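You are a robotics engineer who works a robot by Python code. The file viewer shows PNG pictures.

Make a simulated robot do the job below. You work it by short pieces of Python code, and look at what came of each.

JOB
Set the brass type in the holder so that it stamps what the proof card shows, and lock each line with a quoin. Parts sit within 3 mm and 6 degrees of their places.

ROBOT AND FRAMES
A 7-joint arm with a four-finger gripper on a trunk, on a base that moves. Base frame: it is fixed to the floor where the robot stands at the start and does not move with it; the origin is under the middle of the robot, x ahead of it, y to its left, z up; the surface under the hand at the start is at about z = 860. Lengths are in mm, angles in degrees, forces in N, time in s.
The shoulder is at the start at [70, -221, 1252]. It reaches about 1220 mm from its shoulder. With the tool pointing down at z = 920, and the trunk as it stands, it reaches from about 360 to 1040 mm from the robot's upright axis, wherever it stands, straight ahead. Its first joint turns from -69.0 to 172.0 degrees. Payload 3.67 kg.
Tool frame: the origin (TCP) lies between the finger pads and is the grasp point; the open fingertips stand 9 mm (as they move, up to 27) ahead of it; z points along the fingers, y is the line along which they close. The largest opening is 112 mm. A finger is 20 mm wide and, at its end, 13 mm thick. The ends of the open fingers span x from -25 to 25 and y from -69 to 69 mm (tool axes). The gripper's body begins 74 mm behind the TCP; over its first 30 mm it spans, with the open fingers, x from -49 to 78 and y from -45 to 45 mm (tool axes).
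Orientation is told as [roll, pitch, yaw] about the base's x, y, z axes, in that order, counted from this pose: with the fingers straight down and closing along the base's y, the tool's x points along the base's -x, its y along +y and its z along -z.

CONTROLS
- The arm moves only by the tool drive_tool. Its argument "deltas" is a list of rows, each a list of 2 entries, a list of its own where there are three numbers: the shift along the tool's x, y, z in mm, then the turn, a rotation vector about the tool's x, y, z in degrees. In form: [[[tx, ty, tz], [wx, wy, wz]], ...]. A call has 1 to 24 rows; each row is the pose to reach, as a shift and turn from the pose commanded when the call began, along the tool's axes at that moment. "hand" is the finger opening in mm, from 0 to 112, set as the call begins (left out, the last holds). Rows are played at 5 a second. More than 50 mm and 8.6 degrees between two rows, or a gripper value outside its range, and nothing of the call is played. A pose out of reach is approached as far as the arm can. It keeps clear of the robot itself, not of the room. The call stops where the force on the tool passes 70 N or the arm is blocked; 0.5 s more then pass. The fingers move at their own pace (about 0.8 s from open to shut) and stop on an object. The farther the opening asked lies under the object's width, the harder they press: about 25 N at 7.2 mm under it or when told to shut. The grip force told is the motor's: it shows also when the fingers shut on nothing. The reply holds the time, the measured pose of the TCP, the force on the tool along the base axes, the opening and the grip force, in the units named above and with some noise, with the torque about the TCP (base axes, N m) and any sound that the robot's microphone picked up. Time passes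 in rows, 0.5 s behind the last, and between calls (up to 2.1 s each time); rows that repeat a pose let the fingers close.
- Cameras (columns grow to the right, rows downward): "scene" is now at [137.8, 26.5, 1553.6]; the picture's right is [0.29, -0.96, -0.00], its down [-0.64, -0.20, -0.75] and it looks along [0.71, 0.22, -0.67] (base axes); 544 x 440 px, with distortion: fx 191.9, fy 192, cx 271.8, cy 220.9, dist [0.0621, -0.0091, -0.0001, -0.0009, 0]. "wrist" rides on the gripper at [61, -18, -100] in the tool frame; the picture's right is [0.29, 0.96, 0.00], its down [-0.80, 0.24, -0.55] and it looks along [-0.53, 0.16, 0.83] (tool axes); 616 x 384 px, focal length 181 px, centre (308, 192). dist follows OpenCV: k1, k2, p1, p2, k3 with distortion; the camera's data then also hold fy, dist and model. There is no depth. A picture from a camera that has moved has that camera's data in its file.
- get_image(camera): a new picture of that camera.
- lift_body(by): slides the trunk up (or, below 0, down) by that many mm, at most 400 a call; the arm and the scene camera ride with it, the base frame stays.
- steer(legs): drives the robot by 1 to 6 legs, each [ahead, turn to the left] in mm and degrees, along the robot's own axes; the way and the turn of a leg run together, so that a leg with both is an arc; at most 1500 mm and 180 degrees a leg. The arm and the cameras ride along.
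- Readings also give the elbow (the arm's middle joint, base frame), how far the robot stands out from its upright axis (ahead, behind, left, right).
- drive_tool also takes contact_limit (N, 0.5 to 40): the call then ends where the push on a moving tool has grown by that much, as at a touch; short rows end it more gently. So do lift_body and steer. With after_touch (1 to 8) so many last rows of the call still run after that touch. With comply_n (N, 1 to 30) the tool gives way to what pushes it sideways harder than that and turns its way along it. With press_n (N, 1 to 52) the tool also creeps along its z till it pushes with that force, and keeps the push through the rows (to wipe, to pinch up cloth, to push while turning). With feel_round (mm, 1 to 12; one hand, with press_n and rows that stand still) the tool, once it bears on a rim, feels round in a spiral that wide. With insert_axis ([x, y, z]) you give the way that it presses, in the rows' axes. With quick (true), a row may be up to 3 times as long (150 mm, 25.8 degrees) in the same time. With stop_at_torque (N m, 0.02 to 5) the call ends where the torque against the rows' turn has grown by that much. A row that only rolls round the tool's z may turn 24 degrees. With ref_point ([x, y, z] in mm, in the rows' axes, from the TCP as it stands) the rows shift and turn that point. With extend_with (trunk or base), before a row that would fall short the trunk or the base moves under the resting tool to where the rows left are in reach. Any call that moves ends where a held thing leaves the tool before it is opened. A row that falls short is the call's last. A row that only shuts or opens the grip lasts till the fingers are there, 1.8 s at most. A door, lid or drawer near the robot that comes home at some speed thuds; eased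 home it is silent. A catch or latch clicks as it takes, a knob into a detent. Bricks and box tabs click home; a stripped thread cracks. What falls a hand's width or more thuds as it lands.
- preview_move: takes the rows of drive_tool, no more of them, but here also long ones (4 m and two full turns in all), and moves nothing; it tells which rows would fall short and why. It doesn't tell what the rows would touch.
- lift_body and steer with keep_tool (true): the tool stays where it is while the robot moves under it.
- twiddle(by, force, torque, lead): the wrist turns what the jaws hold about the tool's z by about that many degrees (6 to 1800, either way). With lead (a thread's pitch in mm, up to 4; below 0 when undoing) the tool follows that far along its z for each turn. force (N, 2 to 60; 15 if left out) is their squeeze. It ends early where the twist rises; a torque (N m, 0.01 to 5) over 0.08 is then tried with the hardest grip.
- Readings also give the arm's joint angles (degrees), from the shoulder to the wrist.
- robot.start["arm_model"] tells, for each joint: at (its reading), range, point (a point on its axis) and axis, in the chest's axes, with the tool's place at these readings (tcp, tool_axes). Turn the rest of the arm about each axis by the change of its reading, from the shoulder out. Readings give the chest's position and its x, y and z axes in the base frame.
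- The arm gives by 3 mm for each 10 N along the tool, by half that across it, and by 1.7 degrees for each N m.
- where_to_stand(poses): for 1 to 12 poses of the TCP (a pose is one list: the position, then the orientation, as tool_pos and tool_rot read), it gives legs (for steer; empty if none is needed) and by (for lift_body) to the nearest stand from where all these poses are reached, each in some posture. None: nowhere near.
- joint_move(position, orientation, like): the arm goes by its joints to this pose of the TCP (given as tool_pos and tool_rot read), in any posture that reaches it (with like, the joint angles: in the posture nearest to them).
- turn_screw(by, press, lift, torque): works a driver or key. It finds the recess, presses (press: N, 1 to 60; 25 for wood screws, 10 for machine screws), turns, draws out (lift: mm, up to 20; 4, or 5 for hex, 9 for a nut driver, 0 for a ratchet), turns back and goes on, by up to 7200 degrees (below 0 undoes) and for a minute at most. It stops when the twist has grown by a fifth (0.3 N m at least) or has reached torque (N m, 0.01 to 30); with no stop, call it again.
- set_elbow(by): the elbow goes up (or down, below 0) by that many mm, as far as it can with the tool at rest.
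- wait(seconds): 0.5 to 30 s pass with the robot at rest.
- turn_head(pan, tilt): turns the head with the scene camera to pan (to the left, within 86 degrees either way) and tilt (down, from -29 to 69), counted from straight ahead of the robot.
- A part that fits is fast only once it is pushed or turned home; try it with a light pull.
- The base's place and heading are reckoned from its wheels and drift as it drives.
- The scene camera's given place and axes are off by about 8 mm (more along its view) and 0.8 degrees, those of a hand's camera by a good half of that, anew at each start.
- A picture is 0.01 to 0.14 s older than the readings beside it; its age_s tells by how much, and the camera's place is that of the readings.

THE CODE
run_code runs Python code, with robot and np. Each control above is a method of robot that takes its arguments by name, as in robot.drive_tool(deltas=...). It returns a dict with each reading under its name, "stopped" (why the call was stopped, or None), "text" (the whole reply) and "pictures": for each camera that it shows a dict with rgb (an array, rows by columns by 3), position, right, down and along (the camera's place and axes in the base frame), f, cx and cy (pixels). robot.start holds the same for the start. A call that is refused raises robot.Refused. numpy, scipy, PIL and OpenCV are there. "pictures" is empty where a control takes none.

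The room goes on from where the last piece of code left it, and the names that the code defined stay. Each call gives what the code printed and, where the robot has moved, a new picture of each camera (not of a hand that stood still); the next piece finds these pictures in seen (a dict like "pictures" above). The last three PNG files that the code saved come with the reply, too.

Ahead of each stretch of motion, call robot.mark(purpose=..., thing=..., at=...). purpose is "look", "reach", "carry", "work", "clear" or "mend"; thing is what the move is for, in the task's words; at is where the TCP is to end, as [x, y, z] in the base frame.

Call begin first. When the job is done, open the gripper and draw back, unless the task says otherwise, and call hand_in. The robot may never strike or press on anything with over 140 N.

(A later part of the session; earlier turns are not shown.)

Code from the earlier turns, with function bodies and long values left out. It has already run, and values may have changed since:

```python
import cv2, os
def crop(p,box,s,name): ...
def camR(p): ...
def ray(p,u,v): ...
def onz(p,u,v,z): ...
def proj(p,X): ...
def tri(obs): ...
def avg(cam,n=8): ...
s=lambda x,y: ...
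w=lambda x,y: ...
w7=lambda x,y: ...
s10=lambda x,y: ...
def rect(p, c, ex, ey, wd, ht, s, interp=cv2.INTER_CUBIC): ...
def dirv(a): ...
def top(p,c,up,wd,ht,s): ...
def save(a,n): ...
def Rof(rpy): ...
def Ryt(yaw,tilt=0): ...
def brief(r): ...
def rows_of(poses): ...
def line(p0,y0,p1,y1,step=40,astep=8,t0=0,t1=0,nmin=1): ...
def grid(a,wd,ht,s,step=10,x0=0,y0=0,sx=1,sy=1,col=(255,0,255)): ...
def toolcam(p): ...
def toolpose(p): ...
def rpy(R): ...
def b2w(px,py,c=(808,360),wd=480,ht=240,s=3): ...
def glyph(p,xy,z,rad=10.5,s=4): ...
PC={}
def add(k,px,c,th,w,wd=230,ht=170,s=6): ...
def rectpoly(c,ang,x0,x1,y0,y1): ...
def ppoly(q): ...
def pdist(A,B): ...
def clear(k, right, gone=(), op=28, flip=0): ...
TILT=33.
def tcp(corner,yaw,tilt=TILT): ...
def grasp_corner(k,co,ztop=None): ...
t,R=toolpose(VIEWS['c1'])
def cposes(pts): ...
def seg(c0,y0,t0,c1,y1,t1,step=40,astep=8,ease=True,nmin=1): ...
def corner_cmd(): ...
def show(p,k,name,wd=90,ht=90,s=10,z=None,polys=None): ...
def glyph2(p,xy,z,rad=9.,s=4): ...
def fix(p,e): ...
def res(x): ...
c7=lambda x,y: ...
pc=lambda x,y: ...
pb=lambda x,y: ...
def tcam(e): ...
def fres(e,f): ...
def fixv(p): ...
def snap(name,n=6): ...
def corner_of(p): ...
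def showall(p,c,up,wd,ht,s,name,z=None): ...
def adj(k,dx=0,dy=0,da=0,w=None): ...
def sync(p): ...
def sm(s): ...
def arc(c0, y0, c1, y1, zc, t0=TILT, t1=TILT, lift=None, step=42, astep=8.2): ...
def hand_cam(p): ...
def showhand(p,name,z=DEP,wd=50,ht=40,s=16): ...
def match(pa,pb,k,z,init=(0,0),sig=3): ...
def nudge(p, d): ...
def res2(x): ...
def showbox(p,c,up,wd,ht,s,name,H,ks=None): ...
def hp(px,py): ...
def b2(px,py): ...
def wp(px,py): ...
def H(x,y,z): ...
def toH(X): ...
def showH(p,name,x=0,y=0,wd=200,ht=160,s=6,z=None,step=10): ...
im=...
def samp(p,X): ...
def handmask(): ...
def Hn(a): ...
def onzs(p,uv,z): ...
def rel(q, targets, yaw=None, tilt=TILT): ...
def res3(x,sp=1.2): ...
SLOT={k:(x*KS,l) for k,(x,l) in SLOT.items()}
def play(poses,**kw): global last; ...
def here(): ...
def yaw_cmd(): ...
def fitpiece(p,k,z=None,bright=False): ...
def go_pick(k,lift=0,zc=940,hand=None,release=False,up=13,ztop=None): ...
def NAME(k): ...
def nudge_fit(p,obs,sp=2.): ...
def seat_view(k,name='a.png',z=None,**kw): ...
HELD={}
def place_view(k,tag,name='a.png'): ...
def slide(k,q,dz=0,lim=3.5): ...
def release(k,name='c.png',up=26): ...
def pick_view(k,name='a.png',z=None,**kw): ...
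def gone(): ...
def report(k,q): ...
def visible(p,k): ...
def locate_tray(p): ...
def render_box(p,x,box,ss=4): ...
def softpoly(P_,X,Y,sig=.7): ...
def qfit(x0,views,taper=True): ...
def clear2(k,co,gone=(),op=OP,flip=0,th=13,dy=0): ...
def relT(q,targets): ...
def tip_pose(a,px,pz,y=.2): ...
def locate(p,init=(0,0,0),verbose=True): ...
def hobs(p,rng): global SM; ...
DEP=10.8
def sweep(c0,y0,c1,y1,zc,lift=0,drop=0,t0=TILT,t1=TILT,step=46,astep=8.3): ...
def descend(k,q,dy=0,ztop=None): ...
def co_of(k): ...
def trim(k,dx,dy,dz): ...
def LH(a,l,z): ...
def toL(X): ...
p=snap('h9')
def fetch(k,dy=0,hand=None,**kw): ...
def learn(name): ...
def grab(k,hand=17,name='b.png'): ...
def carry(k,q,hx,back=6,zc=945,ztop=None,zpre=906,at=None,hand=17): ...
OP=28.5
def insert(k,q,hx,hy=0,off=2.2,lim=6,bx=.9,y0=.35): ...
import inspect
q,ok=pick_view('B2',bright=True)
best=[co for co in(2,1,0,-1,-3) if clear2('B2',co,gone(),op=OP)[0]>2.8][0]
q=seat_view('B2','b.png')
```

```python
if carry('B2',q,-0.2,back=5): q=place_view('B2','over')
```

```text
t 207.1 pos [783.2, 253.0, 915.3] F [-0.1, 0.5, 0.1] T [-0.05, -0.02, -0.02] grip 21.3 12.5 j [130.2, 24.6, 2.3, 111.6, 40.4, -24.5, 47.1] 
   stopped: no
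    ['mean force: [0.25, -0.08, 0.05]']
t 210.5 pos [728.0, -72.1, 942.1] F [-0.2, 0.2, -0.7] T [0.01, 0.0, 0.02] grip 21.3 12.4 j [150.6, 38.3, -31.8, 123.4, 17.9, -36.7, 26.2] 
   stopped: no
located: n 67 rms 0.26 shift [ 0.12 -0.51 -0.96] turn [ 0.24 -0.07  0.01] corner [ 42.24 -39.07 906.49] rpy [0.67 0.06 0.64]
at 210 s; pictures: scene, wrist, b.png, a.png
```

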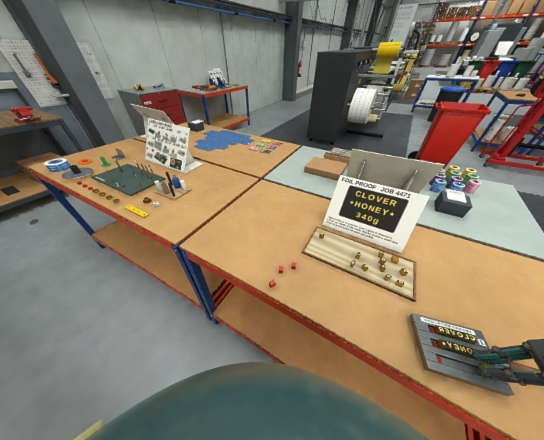

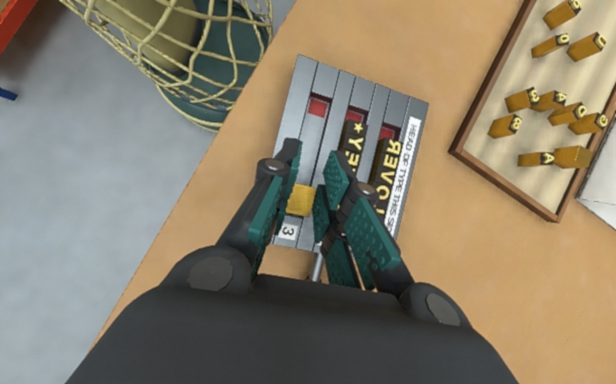

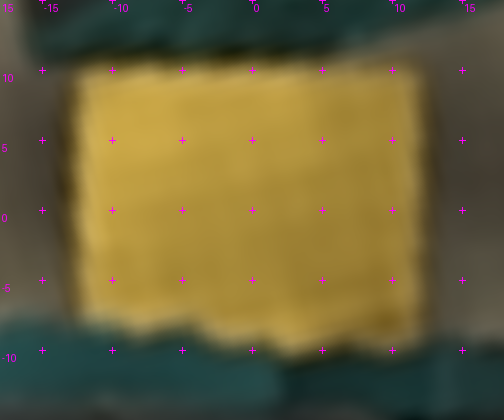

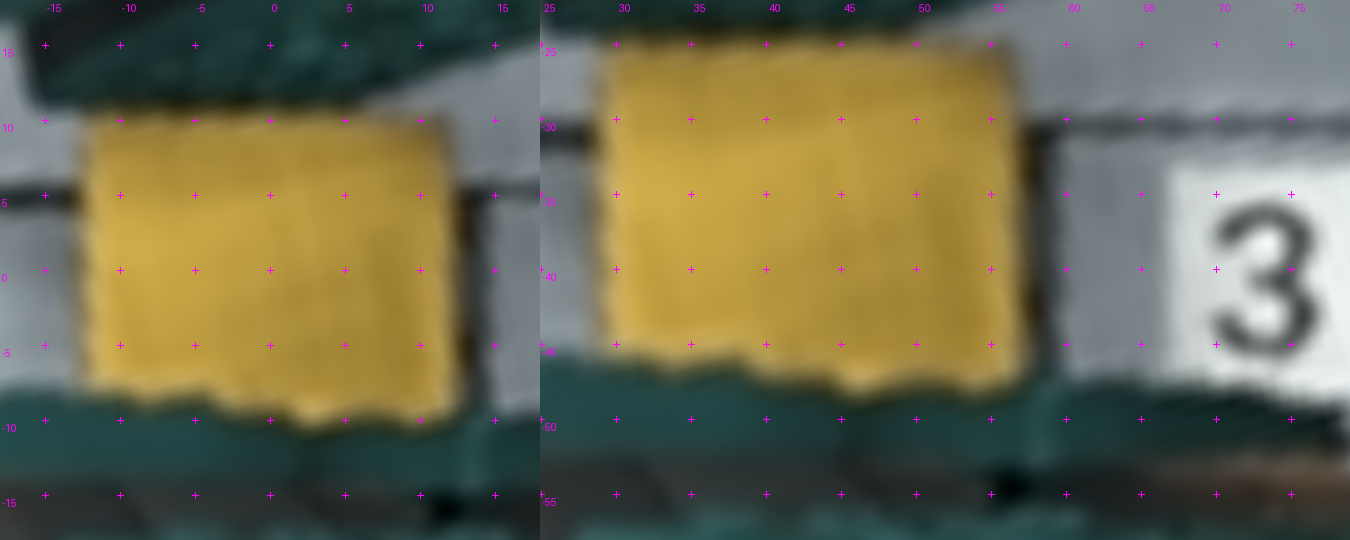

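```python
insert('B2',q,-0.15,bx=.7,y0=.35); q=place_view('B2','in'); report('B2',q)
```

```text
t 212.0 pos [731.6, -78.6, 921.1] F [-2.2, 0.4, 0.0] T [0.05, 0.07, 0.03] grip 21.3 11.7 j [148.6, 40.2, -31.2, 122.2, 17.8, -35.8, 25.6] 
   stopped: no
located: n 71 rms 0.53 shift [-0.32 -0.24  1.79] turn [-0.14 -0.01 -0.05] corner [ 48.87 -39.31 888.27] rpy [ 0.32 -0.03 -0.1 ]
B2 centre now 48.7 want 47.9, y off 0.7, bottom 877.3
at 212 s; pictures: scene, wrist, a.png
```

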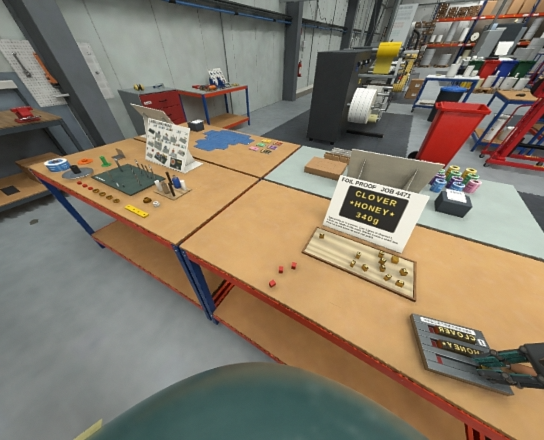

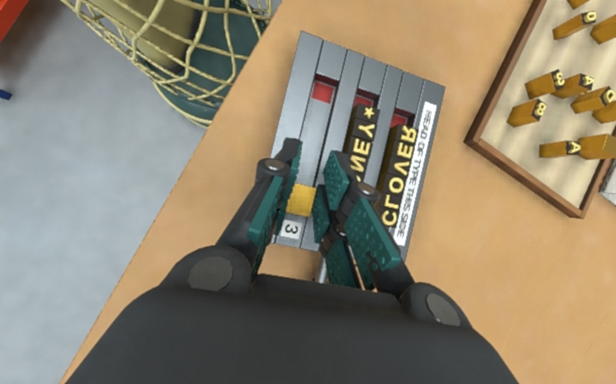

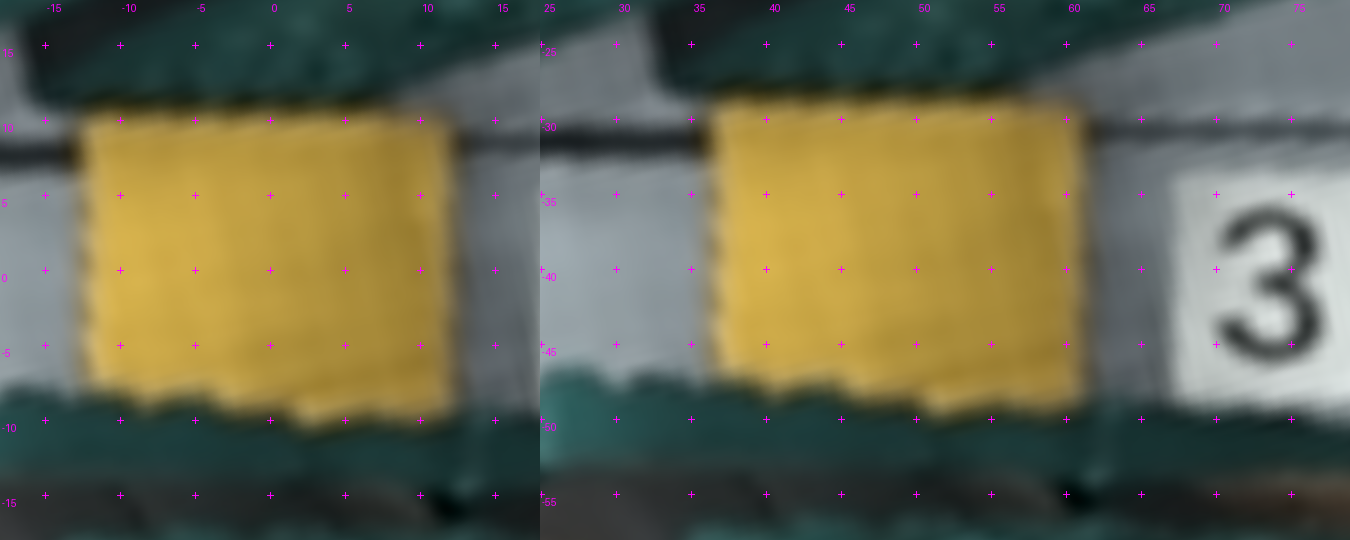

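```python
for k in ['3','B1','0','4','g']:
    o=PC[k]; g=grasp_corner(k,co_of(k)); yw=o['phi']-90
    pts=sweep(corner_cmd()+[0,0,26],yaw_cmd(),g+[0,0,DEP+17],yw,940,drop=8); P_=cposes(pts+[(g,yw,TILT)])
    print(k,len(P_),clear2(k,co_of(k),gone(),op=OP))
    r=robot.preview_move(deltas=rows_of(P_[-24:] if len(P_)<=24 else P_[::2][-23:]+[P_[-1]])); print(r['text'][:600])
print(robot.start['arm_model'])
```

```text
3 23 (6.0, '8')
every row is in reach
B1 16 (15.9, 'G')
every row is in reach
0 14 (8.1, 'g')
every row is in reach
4 13 (-0.8, 'D')
every row is in reach
g 15 (17.5, 'U')
every row is in reach
{'at': [150.44, 2.35, 4.34, 111.41, -6.59, -39.4, 7.73], 'range': [[-66.0, 170.0], [-23.0, 147.0], [-147.0, 147.0], [2.0, 144.0], [-164.0, 164.0], [-115.0, 115.0], [-172.0, 172.0]], 'point': [[69.8, -135.8, 0.1], [69.8, -221.1, 0.2], [146.7, -227.5, 135.8], [357.8, -239.5, 434.3], [482.8, -226.8, 338.6], [688.2, -199.1, 86.4], [688.2, -199.1, 31.4]], 'axis': [[0.0, -1.0, 0.0003], [0.8699, -0.0001, -0.4932], [0.4928, -0.0407, 0.8692], [-0.0457, 0.9963, 0.0726], [0.6291, 0.0851, -0.7726], [0.1344, -0.9909, 0.0003], [0.0001, -0.0003, -1.0]], 'slides': [False, False, False, False, False, False, False], 'tcp': [688.2, -199.1, -135.1], 'tool_axes': [[-1.0, 0.0001, -0.0001], [0.0001, 1.0, -0.0003], [0.0001, -0.0003, -1.0]]}
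at 212 s; pictures: scene, wrist
```

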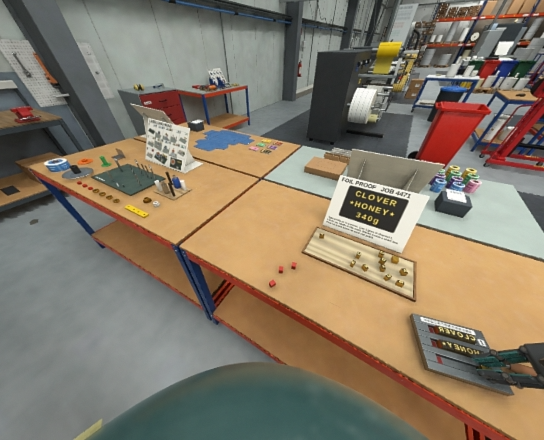

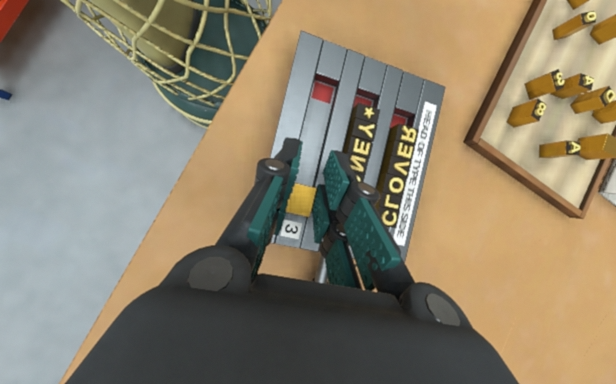

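```python
s=avg('scene',4)
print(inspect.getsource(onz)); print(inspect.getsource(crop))
for uv in [(322,222),(403,252),(318,228),(416,258),(303,252),(415,300)]:
    print(uv,onz(s,uv,862) if True else 0)
print(Ryt(77,33)[:,2], Ryt(77,33)[:,0])
g=grasp_corner('3',co_of('3')); p,R=tcp(g,76.6)
for nm,v in dict(body0=[0,0,-74],cam=[61,-18,-100],wrist=[0,0,-221],bodyL=[-49,45,-74],bodyR=[-49,-45,-74],b2=[78,45,-74],b3=[78,-45,-74]).items(): print(nm,p+R@np.array(v))
im=cv2.resize(np.asarray(s['rgb']).astype(np.uint8)[140:320,280:460],None,fx=5,fy=5,interpolation=cv2.INTER_CUBIC); save(im,'a.png')
```

```text
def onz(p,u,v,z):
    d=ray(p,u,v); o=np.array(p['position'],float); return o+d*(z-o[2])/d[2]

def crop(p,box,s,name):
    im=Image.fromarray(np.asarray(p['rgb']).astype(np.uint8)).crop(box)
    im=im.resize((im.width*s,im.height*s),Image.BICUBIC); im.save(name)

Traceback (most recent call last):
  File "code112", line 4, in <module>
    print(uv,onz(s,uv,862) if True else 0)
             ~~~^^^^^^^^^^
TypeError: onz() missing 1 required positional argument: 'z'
at 212 s; pictures: none, as the robot has not moved
```

```python
for uv in [(322,222),(403,252),(318,228),(416,258),(303,252),(415,300)]:
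    print(uv,onz(s,*uv,862))
g=grasp_corner('3',co_of('3')); p,R=tcp(g,76.6)
for nm,v in dict(body0=[0,0,-74],cam=[61,-18,-100],wrist=[0,0,-221],bodyL=[-49,45,-74],bodyR=[-49,-45,-74],b2=[78,45,-74],b3=[78,-45,-74]).items(): print(nm,p+R@np.array(v))
crop(s,(280,140,460,320),5,'a.png')
```

```text
(322, 222) [850.13 602.07 862.  ]
(403, 252) [993.33 252.85 862.  ]
(318, 228) [799.04 581.58 862.  ]
(416, 258) [1005.07  204.62  862.  ]
(303, 252) [628.23 509.29 862.  ]
(415, 300) [807.98 115.17 862.  ]
body0 [810.7  249.14 977.37]
cam [ 819.64  208.97 1032.4 ]
wrist [ 829.26  327.02 1100.65]
bodyL [776.45 299.54 950.68]
bodyR [864.   278.68 950.68]
b2 [ 751.77  195.93 1019.85]
b3 [ 839.32  175.07 1019.85]
at 212 s; pictures: a.png
```

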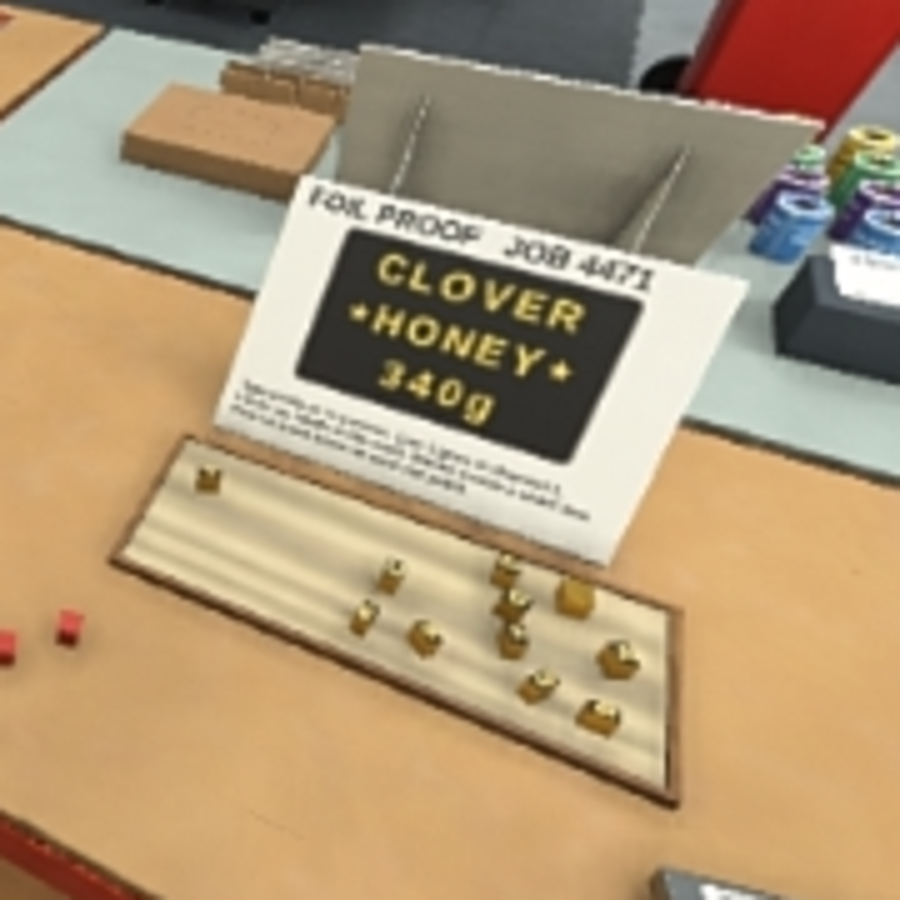

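```python
release('B2'); q=fetch('3')
```

```text
t 213.3 pos [731.8, -78.8, 947.3] F [0.2, -0.2, -0.3] T [0.02, 0.01, 0.02] grip 28.8 0.0 j [151.4, 38.0, -32.7, 123.0, 18.1, -37.9, 26.3] 
   stopped: no
located: n 67 rms 0.35 shift [0.65 0.24 0.77] turn [ 0.14 -0.12  0.03] corner [ 47.93 -39.33 914.73] rpy [0.61 0.07 0.11]
t 218.0 pos [801.6, 211.9, 944.2] F [-0.6, 0.0, -0.6] T [-0.02, 0.04, 0.0] grip 28.8 0.1 j [126.7, 3.7, 4.8, 98.8, -30.3, -59.5, -15.3] 
   stopped: no
tray: too few ['A']
3 moved [1.32 0.34] turn 1.4 width seen 12.4 [-0.4  0.1 -0.2 -0.5] [-0.4  0.  -0.3 -0.3] [-0.1  0.   0. ] | corner rel [  1.46   1.42 908.12] vs cmd [0.39 2.72 0.24]
fit ok True clearance (7.1, '8')
t 219.1 pos [802.8, 207.6, 916.8] F [-0.1, -0.6, -0.2] T [-0.02, -0.03, 0.01] grip 28.8 0.1 j [124.2, 3.9, 4.8, 98.2, -31.8, -57.6, -14.8] 
   stopped: no
tray located by ['A', '3'] rms 0.06 [-0.21  0.88 -0.58  0.01  0.01 -0.06]
corner rel [-2.33 -0.27  8.74] want -0.7 10.8 yaw err -0.2
at 219 s; pictures: scene, wrist, c.png, a.png, b.png
```

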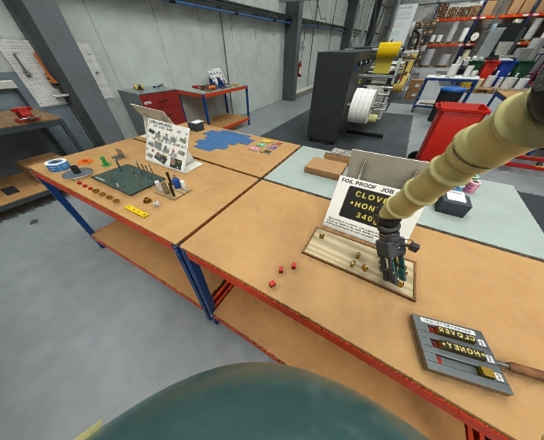

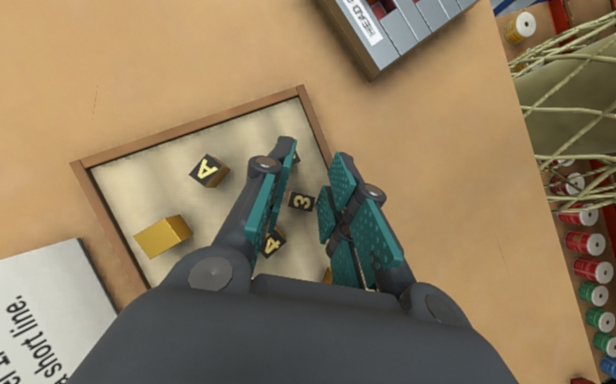

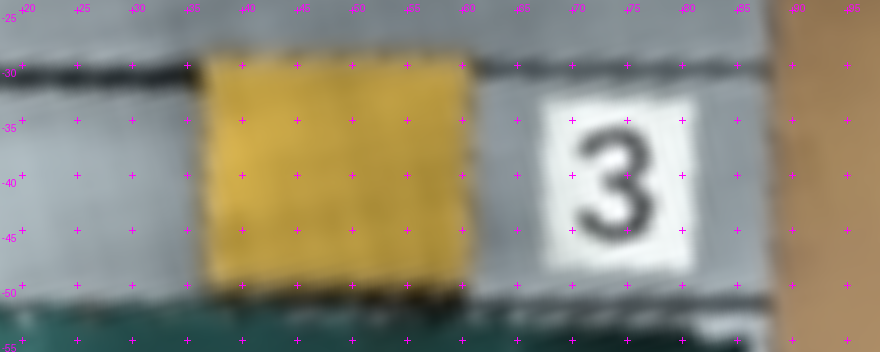

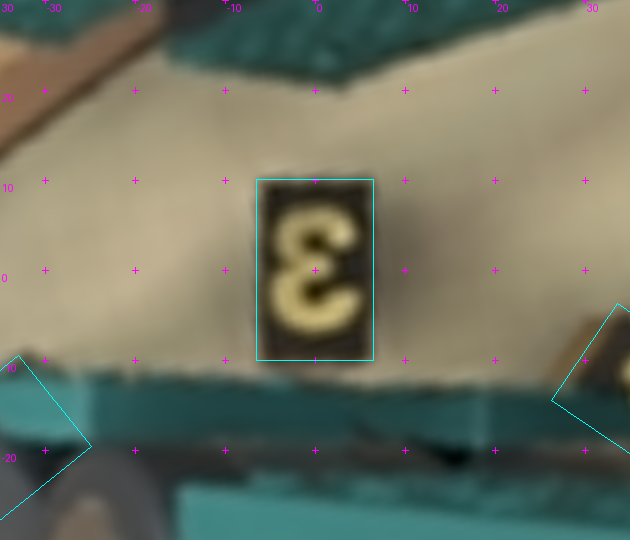

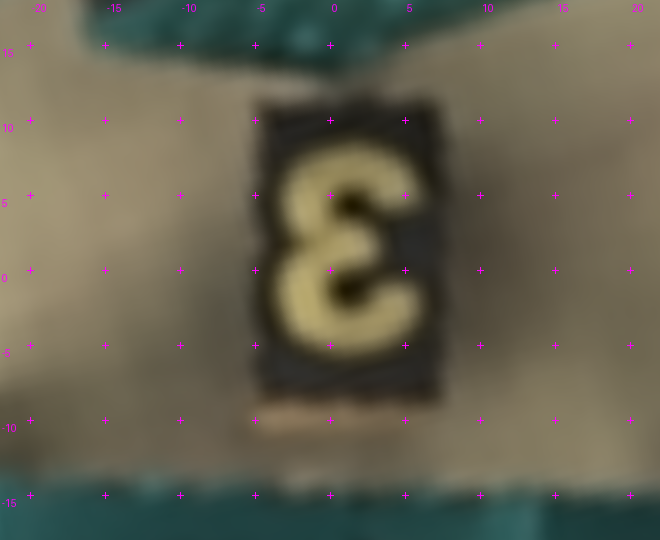

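```python
q=trim('3',0.4,0.9,-1.7)
```

```text
t 219.6 pos [801.7, 208.7, 915.0] F [0.7, -0.9, 0.4] T [0.04, 0.04, 0.0] grip 28.8 0.1 j [124.0, 3.7, 4.8, 98.2, -31.8, -57.4, -14.7] 
   stopped: no
tray located by ['A', '3'] rms 0.05 [-1.46 -1.6   0.46 -0.    0.   -0.07]
corner rel [-2.26  1.08 11.56] want -0.7 10.8 yaw err -0.1
at 220 s; pictures: scene, wrist, b.png
```

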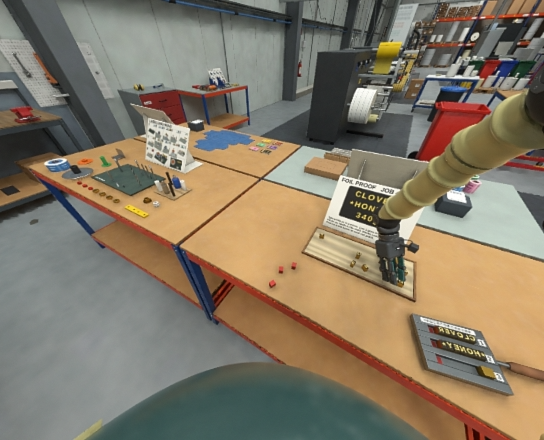

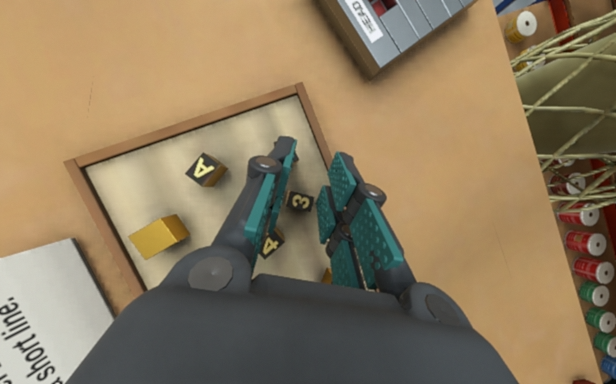

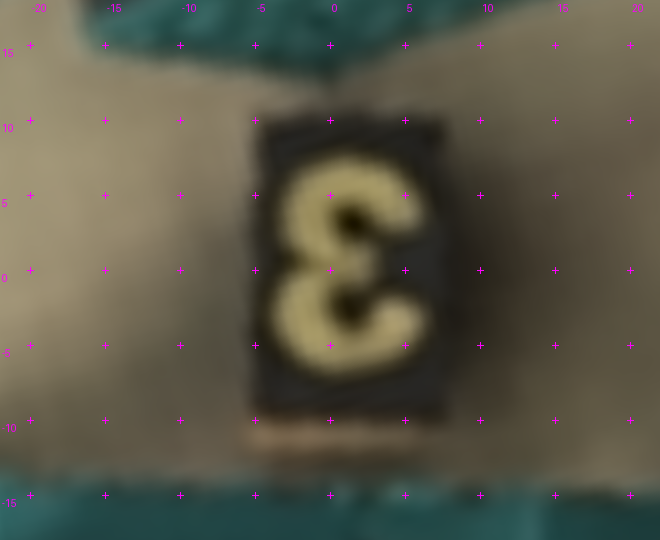

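```python
if carry('3',q,1.25,back=6):
    HELD['dep']=11.1; q=place_view('3','over')
```

```text
t 220.4 pos [801.5, 208.7, 914.9] F [0.6, -0.3, 0.6] T [-0.02, -0.01, -0.03] grip 21.0 12.1 j [124.0, 3.8, 4.8, 98.2, -31.8, -57.5, -14.8] 
   stopped: no
    ['mean force: [0.15, -0.11, -0.07]']
t 225.8 pos [713.2, -57.2, 948.2] F [-0.2, 1.2, 0.1] T [-0.02, -0.01, 0.0] grip 21.0 12.2 j [150.9, 37.0, -30.7, 125.6, 18.9, -35.2, 26.6] 
   stopped: no
t 226.6 pos [712.4, -58.3, 941.0] F [0.7, -0.2, 0.1] T [-0.01, 0.01, 0.02] grip 21.0 12.4 j [150.2, 37.5, -30.3, 125.4, 18.9, -34.7, 26.4] 
   stopped: no
located: n 63 rms 0.22 shift [1.08 0.39 0.47] turn [ 0.21 -0.06  0.1 ] corner [ 22.29 -39.49 906.35] rpy [ 0.64 -0.17  0.72]
at 227 s; pictures: scene, wrist, b.png, a.png
```

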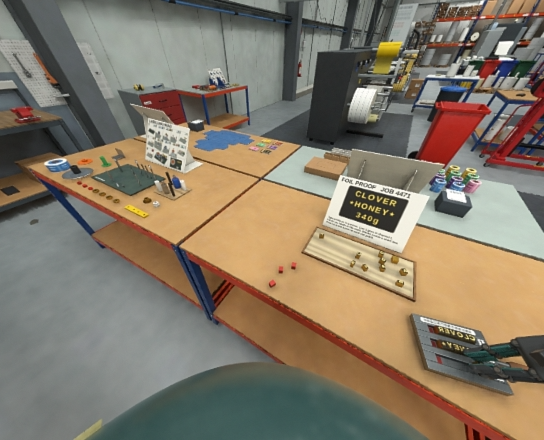

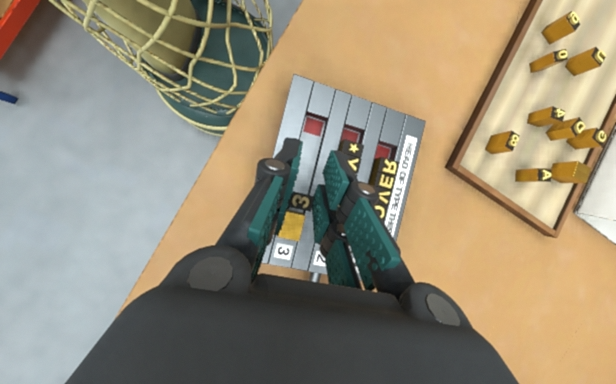

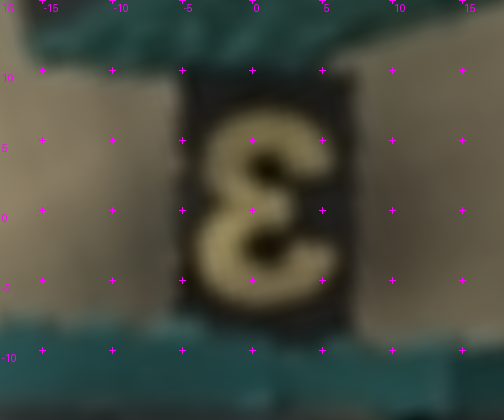

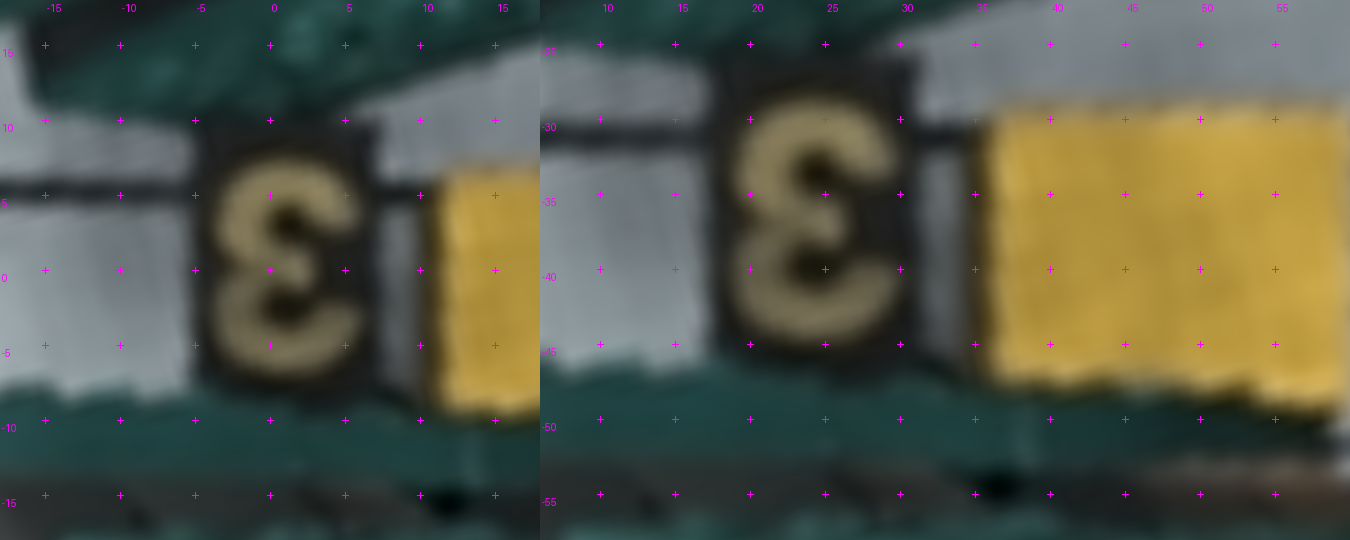

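```python
insert('3',q,1.05,bx=.5,y0=.35); q=place_view('3','in'); report('3',q)
```

```text
t 228.2 pos [717.8, -61.2, 921.2] F [-0.9, -0.8, -0.6] T [-0.02, 0.0, 0.01] grip 21.0 12.2 j [148.1, 39.4, -29.7, 124.1, 18.9, -33.6, 25.8] 
   stopped: no
located: n 67 rms 0.40 shift [1.03 1.24 1.53] turn [ 0.07 -0.04  0.03] corner [ 28.55 -39.23 887.67] rpy [ 0.37 -0.22  0.08]
3 centre now 29.6 want 29.0, y off 0.8, bottom 876.8
at 228 s; pictures: scene, wrist, a.png
```

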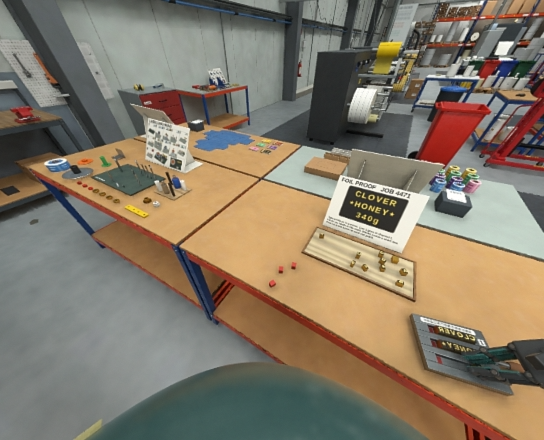

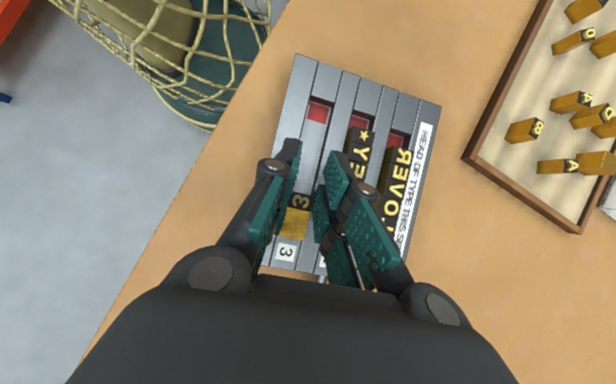

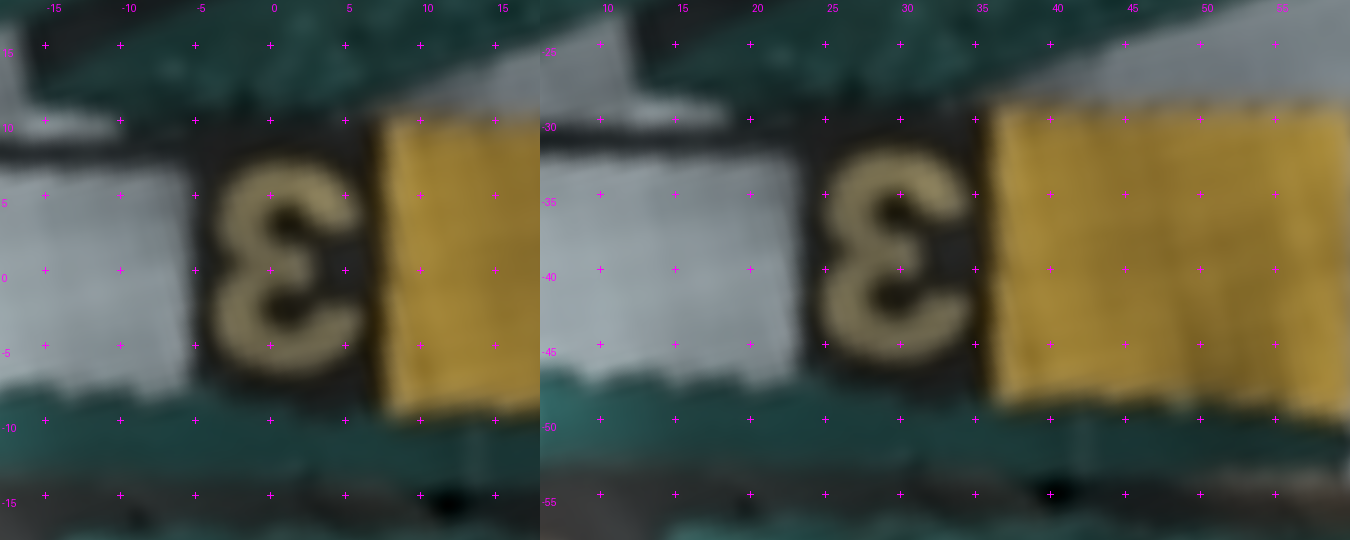

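```python
SLOT['4']=(16.0,3); SLOT['0']=(2.6,3); SLOT['g']=(-10.8,3); SLOT['B1']=(-29.8,3)
release('3'); PC['4']['co']=-3
go_pick('4',up=17); q,ok=pick_view('4'); print(ok)
for co in(-1,-2,-3,-4,-5):
    print(co,[(dy,op,clear2('4',co,gone(),op=op,dy=dy)) for op in(28.5,27) for dy in(0,-1,-2)])
```

```text
t 229.5 pos [718.1, -63.0, 948.5] F [-0.3, -0.6, 0.0] T [-0.03, -0.02, 0.0] grip 28.5 0.1 j [151.0, 37.1, -31.2, 125.0, 19.1, -35.7, 26.6] 
   stopped: no
located: n 64 rms 0.20 shift [ 0.18 -0.28  0.46] turn [ 0.16 -0.13  0.09] corner [ 28.07 -39.43 913.9 ] rpy [ 0.53 -0.15  0.17]
t 232.5 pos [821.0, 259.4, 945.6] F [0.4, 0.3, 0.6] T [-0.01, -0.01, -0.02] grip 28.5 0.0 j [129.6, 19.7, -0.4, 101.5, 28.4, -42.0, 45.2] 
   stopped: no
tray located by ['g', 'U'] rms 0.04 [ 0.45  0.41 -0.94 -0.01 -0.   -0.03]
4 moved [ 0.36 -0.09] turn -0.4 width seen 13.7 [0.2 0.6 0.3 0.5] [0.2 0.6 0.1 0.5] [ 0.2 -0.1  0. ] | corner rel [ -4.17   1.96 910.78] vs cmd [1.   2.12 2.9 ]
True
-1 [(0, 28.5, (-1.0, 'D')), (-1, 28.5, (-0.2, 'D')), (-2, 28.5, (0.6, 'D')), (0, 27, (-0.4, 'D')), (-1, 27, (0.4, 'D')), (-2, 27, (1.1, 'D'))]
-2 [(0, 28.5, (-0.3, 'D')), (-1, 28.5, (0.4, 'D')), (-2, 28.5, (1.2, 'D')), (0, 27, (0.2, 'D')), (-1, 27, (1.0, 'D')), (-2, 27, (1.8, 'D'))]
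-3 [(0, 28.5, (0.3, 'D')), (-1, 28.5, (1.1, 'D')), (-2, 28.5, (1.8, 'D')), (0, 27, (0.9, 'D')), (-1, 27, (1.6, 'D')), (-2, 27, (2.4, 'D'))]
-4 [(0, 28.5, (0.9, 'D')), (-1, 28.5, (1.7, 'D')), (-2, 28.5, (2.5, 'D')), (0, 27, (1.5, 'D')), (-1, 27, (2.3, 'D')), (-2, 27, (3.0, 'D'))]
-5 [(0, 28.5, (1.6, 'D')), (-1, 28.5, (2.3, 'D')), (-2, 28.5, (3.1, 'D')), (0, 27, (2.1, 'D')), (-1, 27, (2.9, 'D')), (-2, 27, (3.7, 'D'))]
at 233 s; pictures: scene, wrist, c.png, a.png
```

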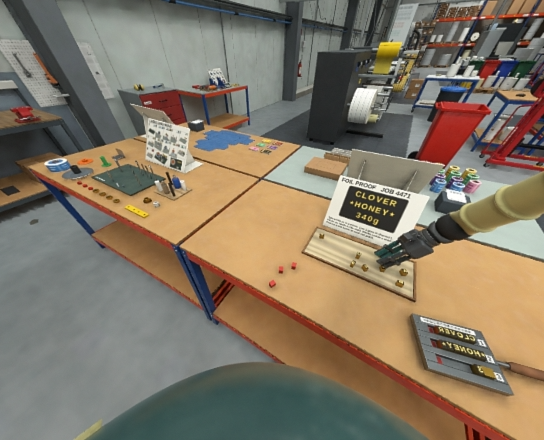

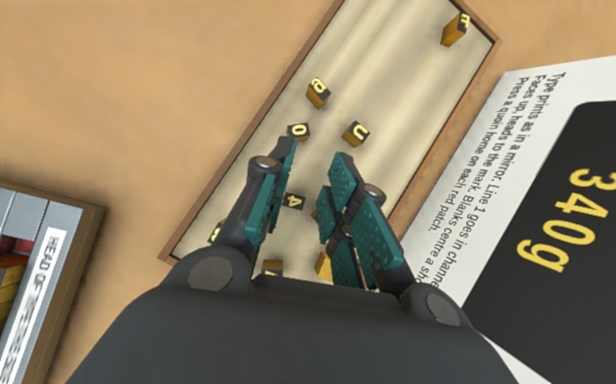

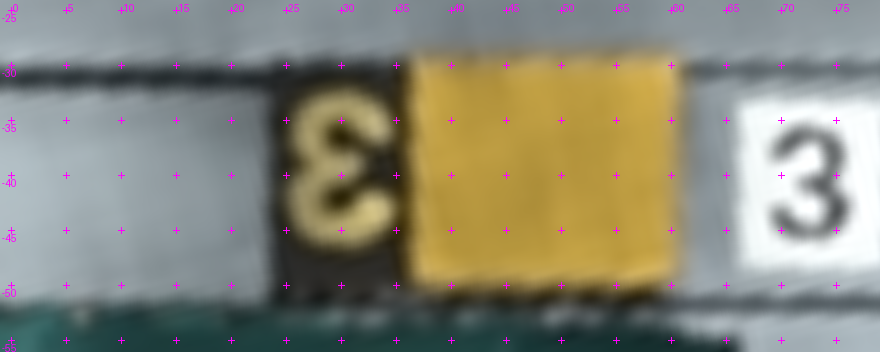

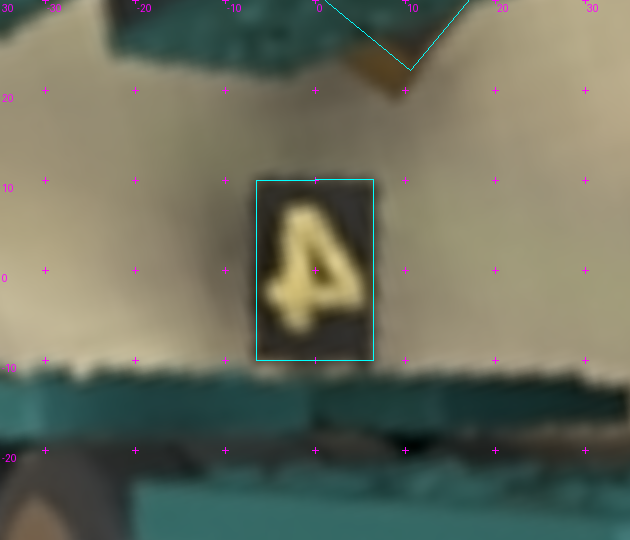

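```python
k='4'; PC[k]['co']=-3.5; PC[k]['w']=13.4
g=grasp_corner(k,co_of(k))-0.8*dirv(PC[k]['phi'])+[0,0,.6]; yw=PC[k]['phi']-90; cc,rr=corner_of(q); ywc=yaw_cmd()+(yw-rr[2]); h=cc[2]-g[2]
play(rel(q,[g+[0,0,h*.72],g+[0,0,h*.3],g+[0,0,1],g],yaw=ywc),contact_limit=4); q=seat_view(k,'b.png')
```

```text
t 234.4 pos [819.9, 258.3, 914.3] F [-0.7, 0.9, 0.0] T [0.01, 0.0, -0.02] grip 28.5 0.1 j [126.6, 20.7, 0.5, 101.0, 29.0, -39.7, 44.0] 
   stopped: no
tray located by ['g', '4', '0', 'U'] rms 0.04 [ 2.59  0.53 -0.83 -0.01 -0.01 -0.11]
corner rel [-2.71 -0.27 11.53] want -3.5 10.8 yaw err -0.1
at 234 s; pictures: scene, wrist, b.png
```

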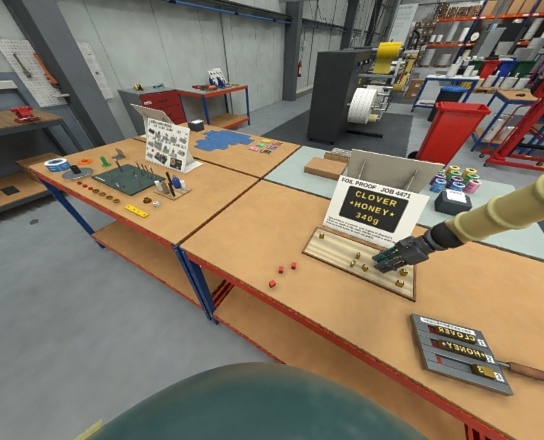

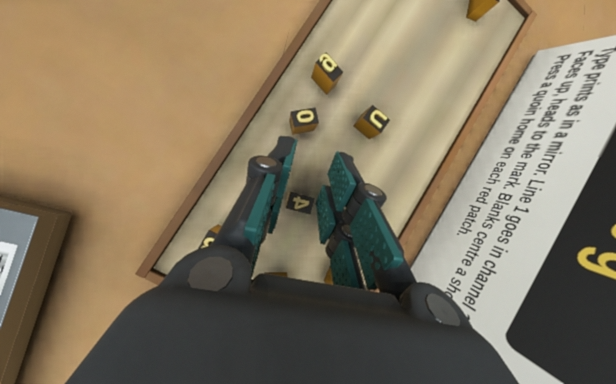

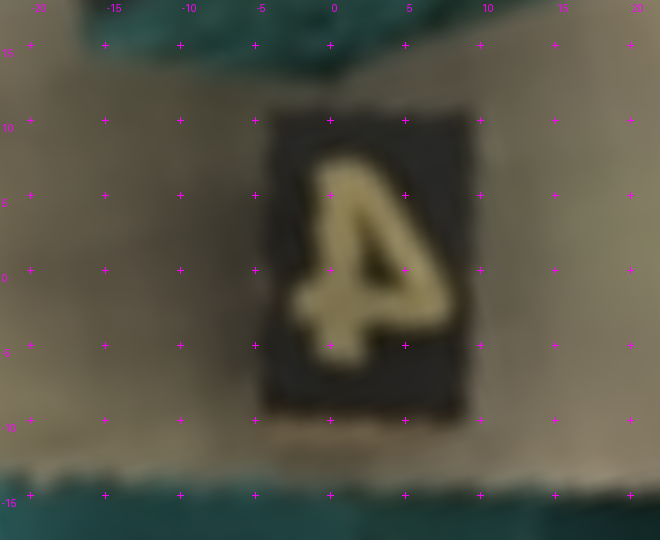

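```python
SLOT['4']=(15.5,3); SLOT['0']=(1.7,3); SLOT['g']=(-11.8,3); SLOT['B1']=(-30.8,3)
if carry('4',q,2.45,back=6): q=place_view('4','over')
```

```text
t 235.1 pos [820.3, 257.3, 914.9] F [0.1, 0.8, 1.2] T [0.0, 0.0, 0.0] grip 21.0 12.5 j [126.6, 20.7, 0.5, 100.9, 29.0, -39.9, 44.1] 
   stopped: no
    ['mean force: [-0.41, -0.03, 0.36]']
t 238.4 pos [705.2, -44.0, 941.6] F [0.1, -1.2, -1.3] T [0.01, 0.0, -0.01] grip 21.0 12.4 j [150.5, 37.9, -28.9, 126.7, 18.5, -33.0, 28.0] 
   stopped: no
located: n 60 rms 0.18 shift [ 0.67 -0.35 -0.25] turn [ 0.13 -0.06  0.05] corner [  7.38 -38.12 907.34] rpy [ 0.64 -0.09  0.4 ]
at 238 s; pictures: scene, wrist, b.png, a.png
```

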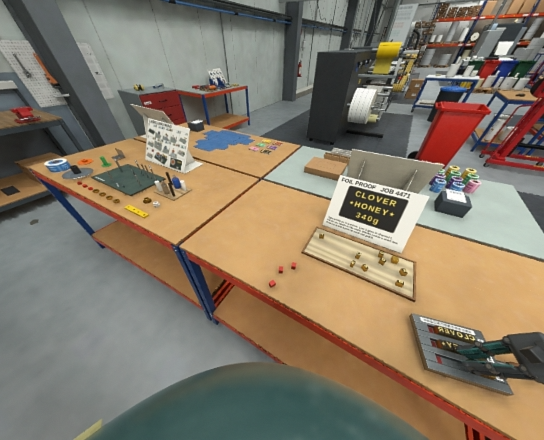

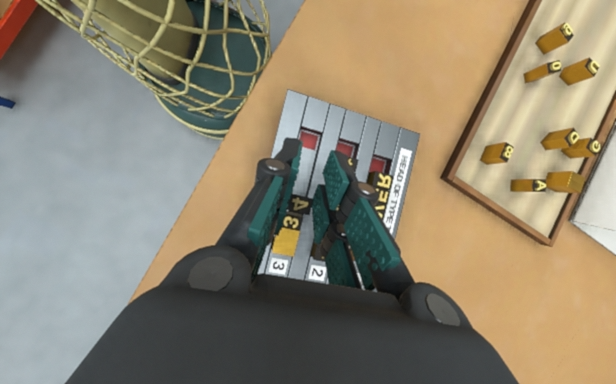

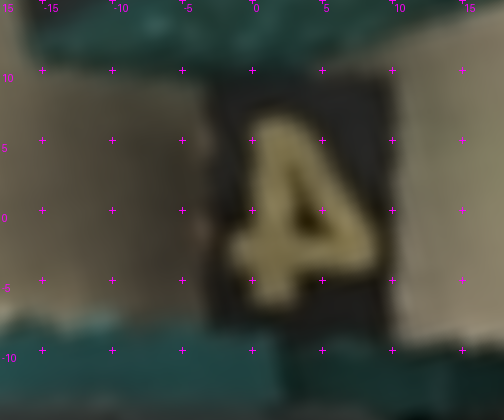

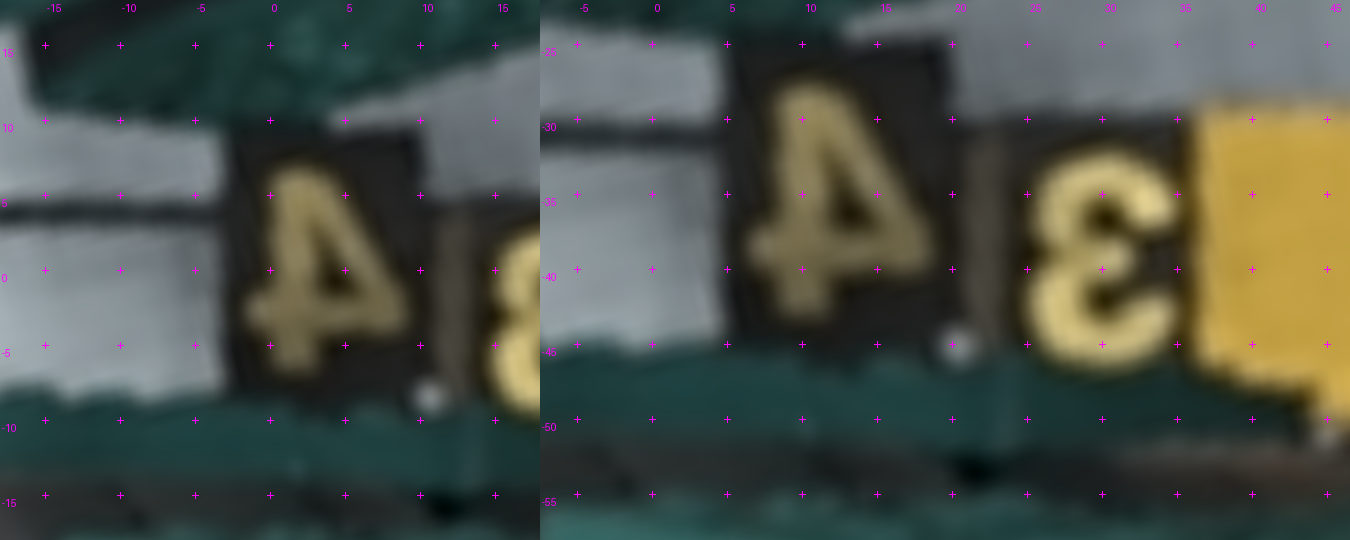

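```python
insert('4',q,3.5,bx=.5,y0=.35); q=place_view('4','in'); report('4',q)
```

```text
t 240.5 pos [707.5, -50.6, 920.8] F [-0.6, 0.8, 2.1] T [-0.01, 0.07, 0.01] grip 21.0 12.0 j [148.3, 39.7, -28.3, 125.6, 18.2, -31.8, 27.1] 
   stopped: stopped in row 6: the force on the tool changed by as much as was asked; the commanded pos
located: n 64 rms 0.26 shift [ 0.98  0.51 -0.87] turn [ 0.18 -0.03  0.05] corner [ 12.1  -39.74 887.  ] rpy [ 0.61 -0.06  0.49]
4 centre now 15.6 want 15.5, y off 0.3, bottom 876.5
at 241 s; pictures: scene, wrist, a.png
```

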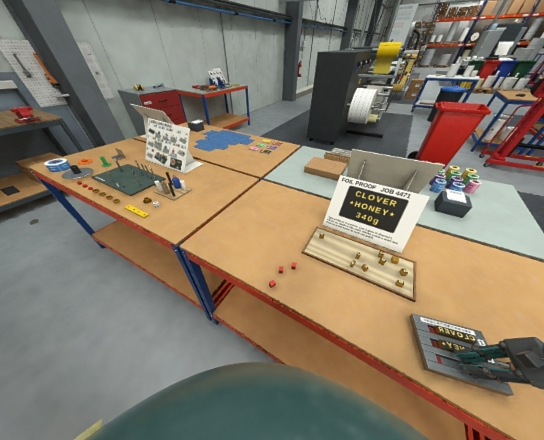

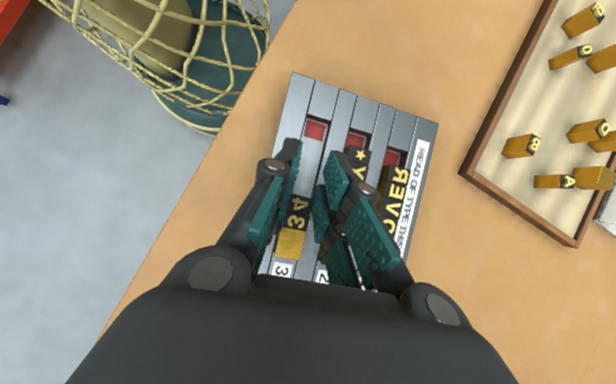

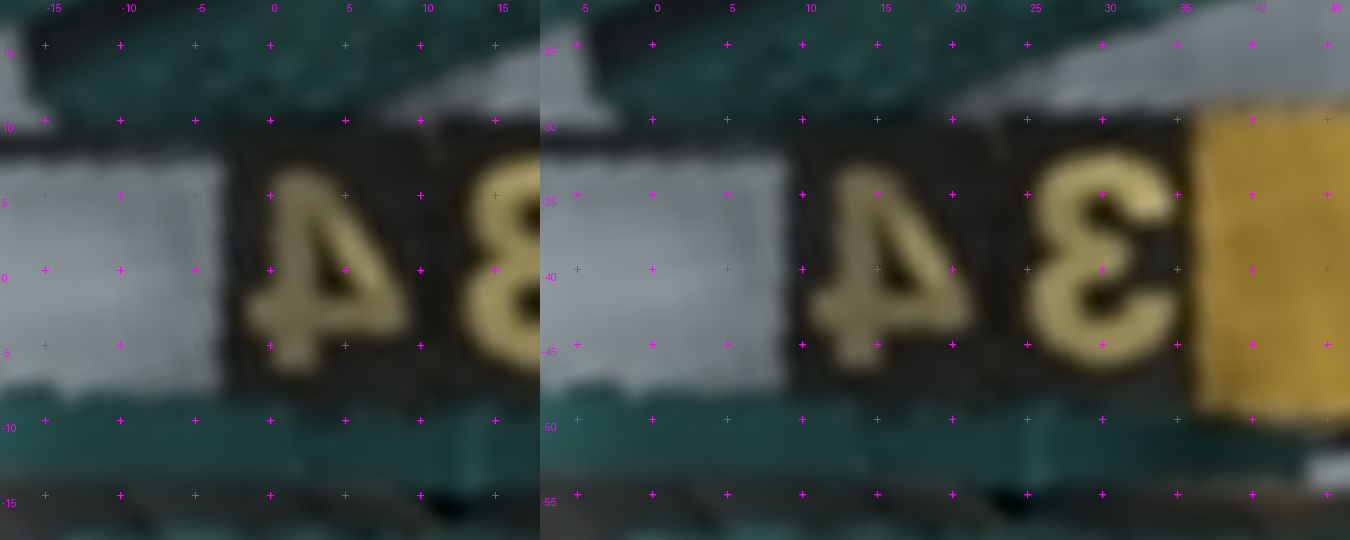

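```python
release('4'); q=fetch('0')
```

```text
t 241.8 pos [706.1, -51.2, 947.9] F [-0.5, 1.2, 0.1] T [0.03, 0.0, 0.0] grip 28.4 0.0 j [151.4, 37.5, -30.0, 126.7, 18.4, -33.8, 27.7] 
   stopped: no
located: n 60 rms 0.22 shift [-0.14 -0.83  2.21] turn [ 0.12 -0.08 -0.04] corner [ 11.44 -41.33 914.69] rpy [ 0.59 -0.18  0.39]
t 244.6 pos [764.0, 295.3, 945.6] F [0.1, 0.0, 0.2] T [-0.01, 0.02, 0.0] grip 28.4 0.0 j [127.7, 14.0, 3.8, 100.1, 19.7, -49.0, 37.7] 
   stopped: no
tray: too few ['F']
0 moved [-0.76  1.75] turn 3.2 width seen 12.7 [-0.3  0.   0.  -0.3] [-0.2 -0.1 -0.2 -0.1] [0.  0.  0.1] | corner rel [ -1.43   0.65 911.07] vs cmd [-1.26  2.58  3.2 ]
fit ok True clearance (5.2, 'g')
t 245.8 pos [763.2, 293.4, 914.2] F [0.8, -0.1, 0.1] T [-0.01, -0.03, -0.01] grip 28.4 0.0 j [124.5, 13.8, 4.2, 98.7, 18.5, -48.2, 35.8] 
   stopped: no
tray located by ['0', 'F'] rms 0.04 [-1.46  0.39 -1.33 -0.03  0.01 -0.15]
corner rel [-0.6  -1.4  11.74] want -0.7 10.8 yaw err -0.5
at 246 s; pictures: scene, wrist, c.png, a.png, b.png
```

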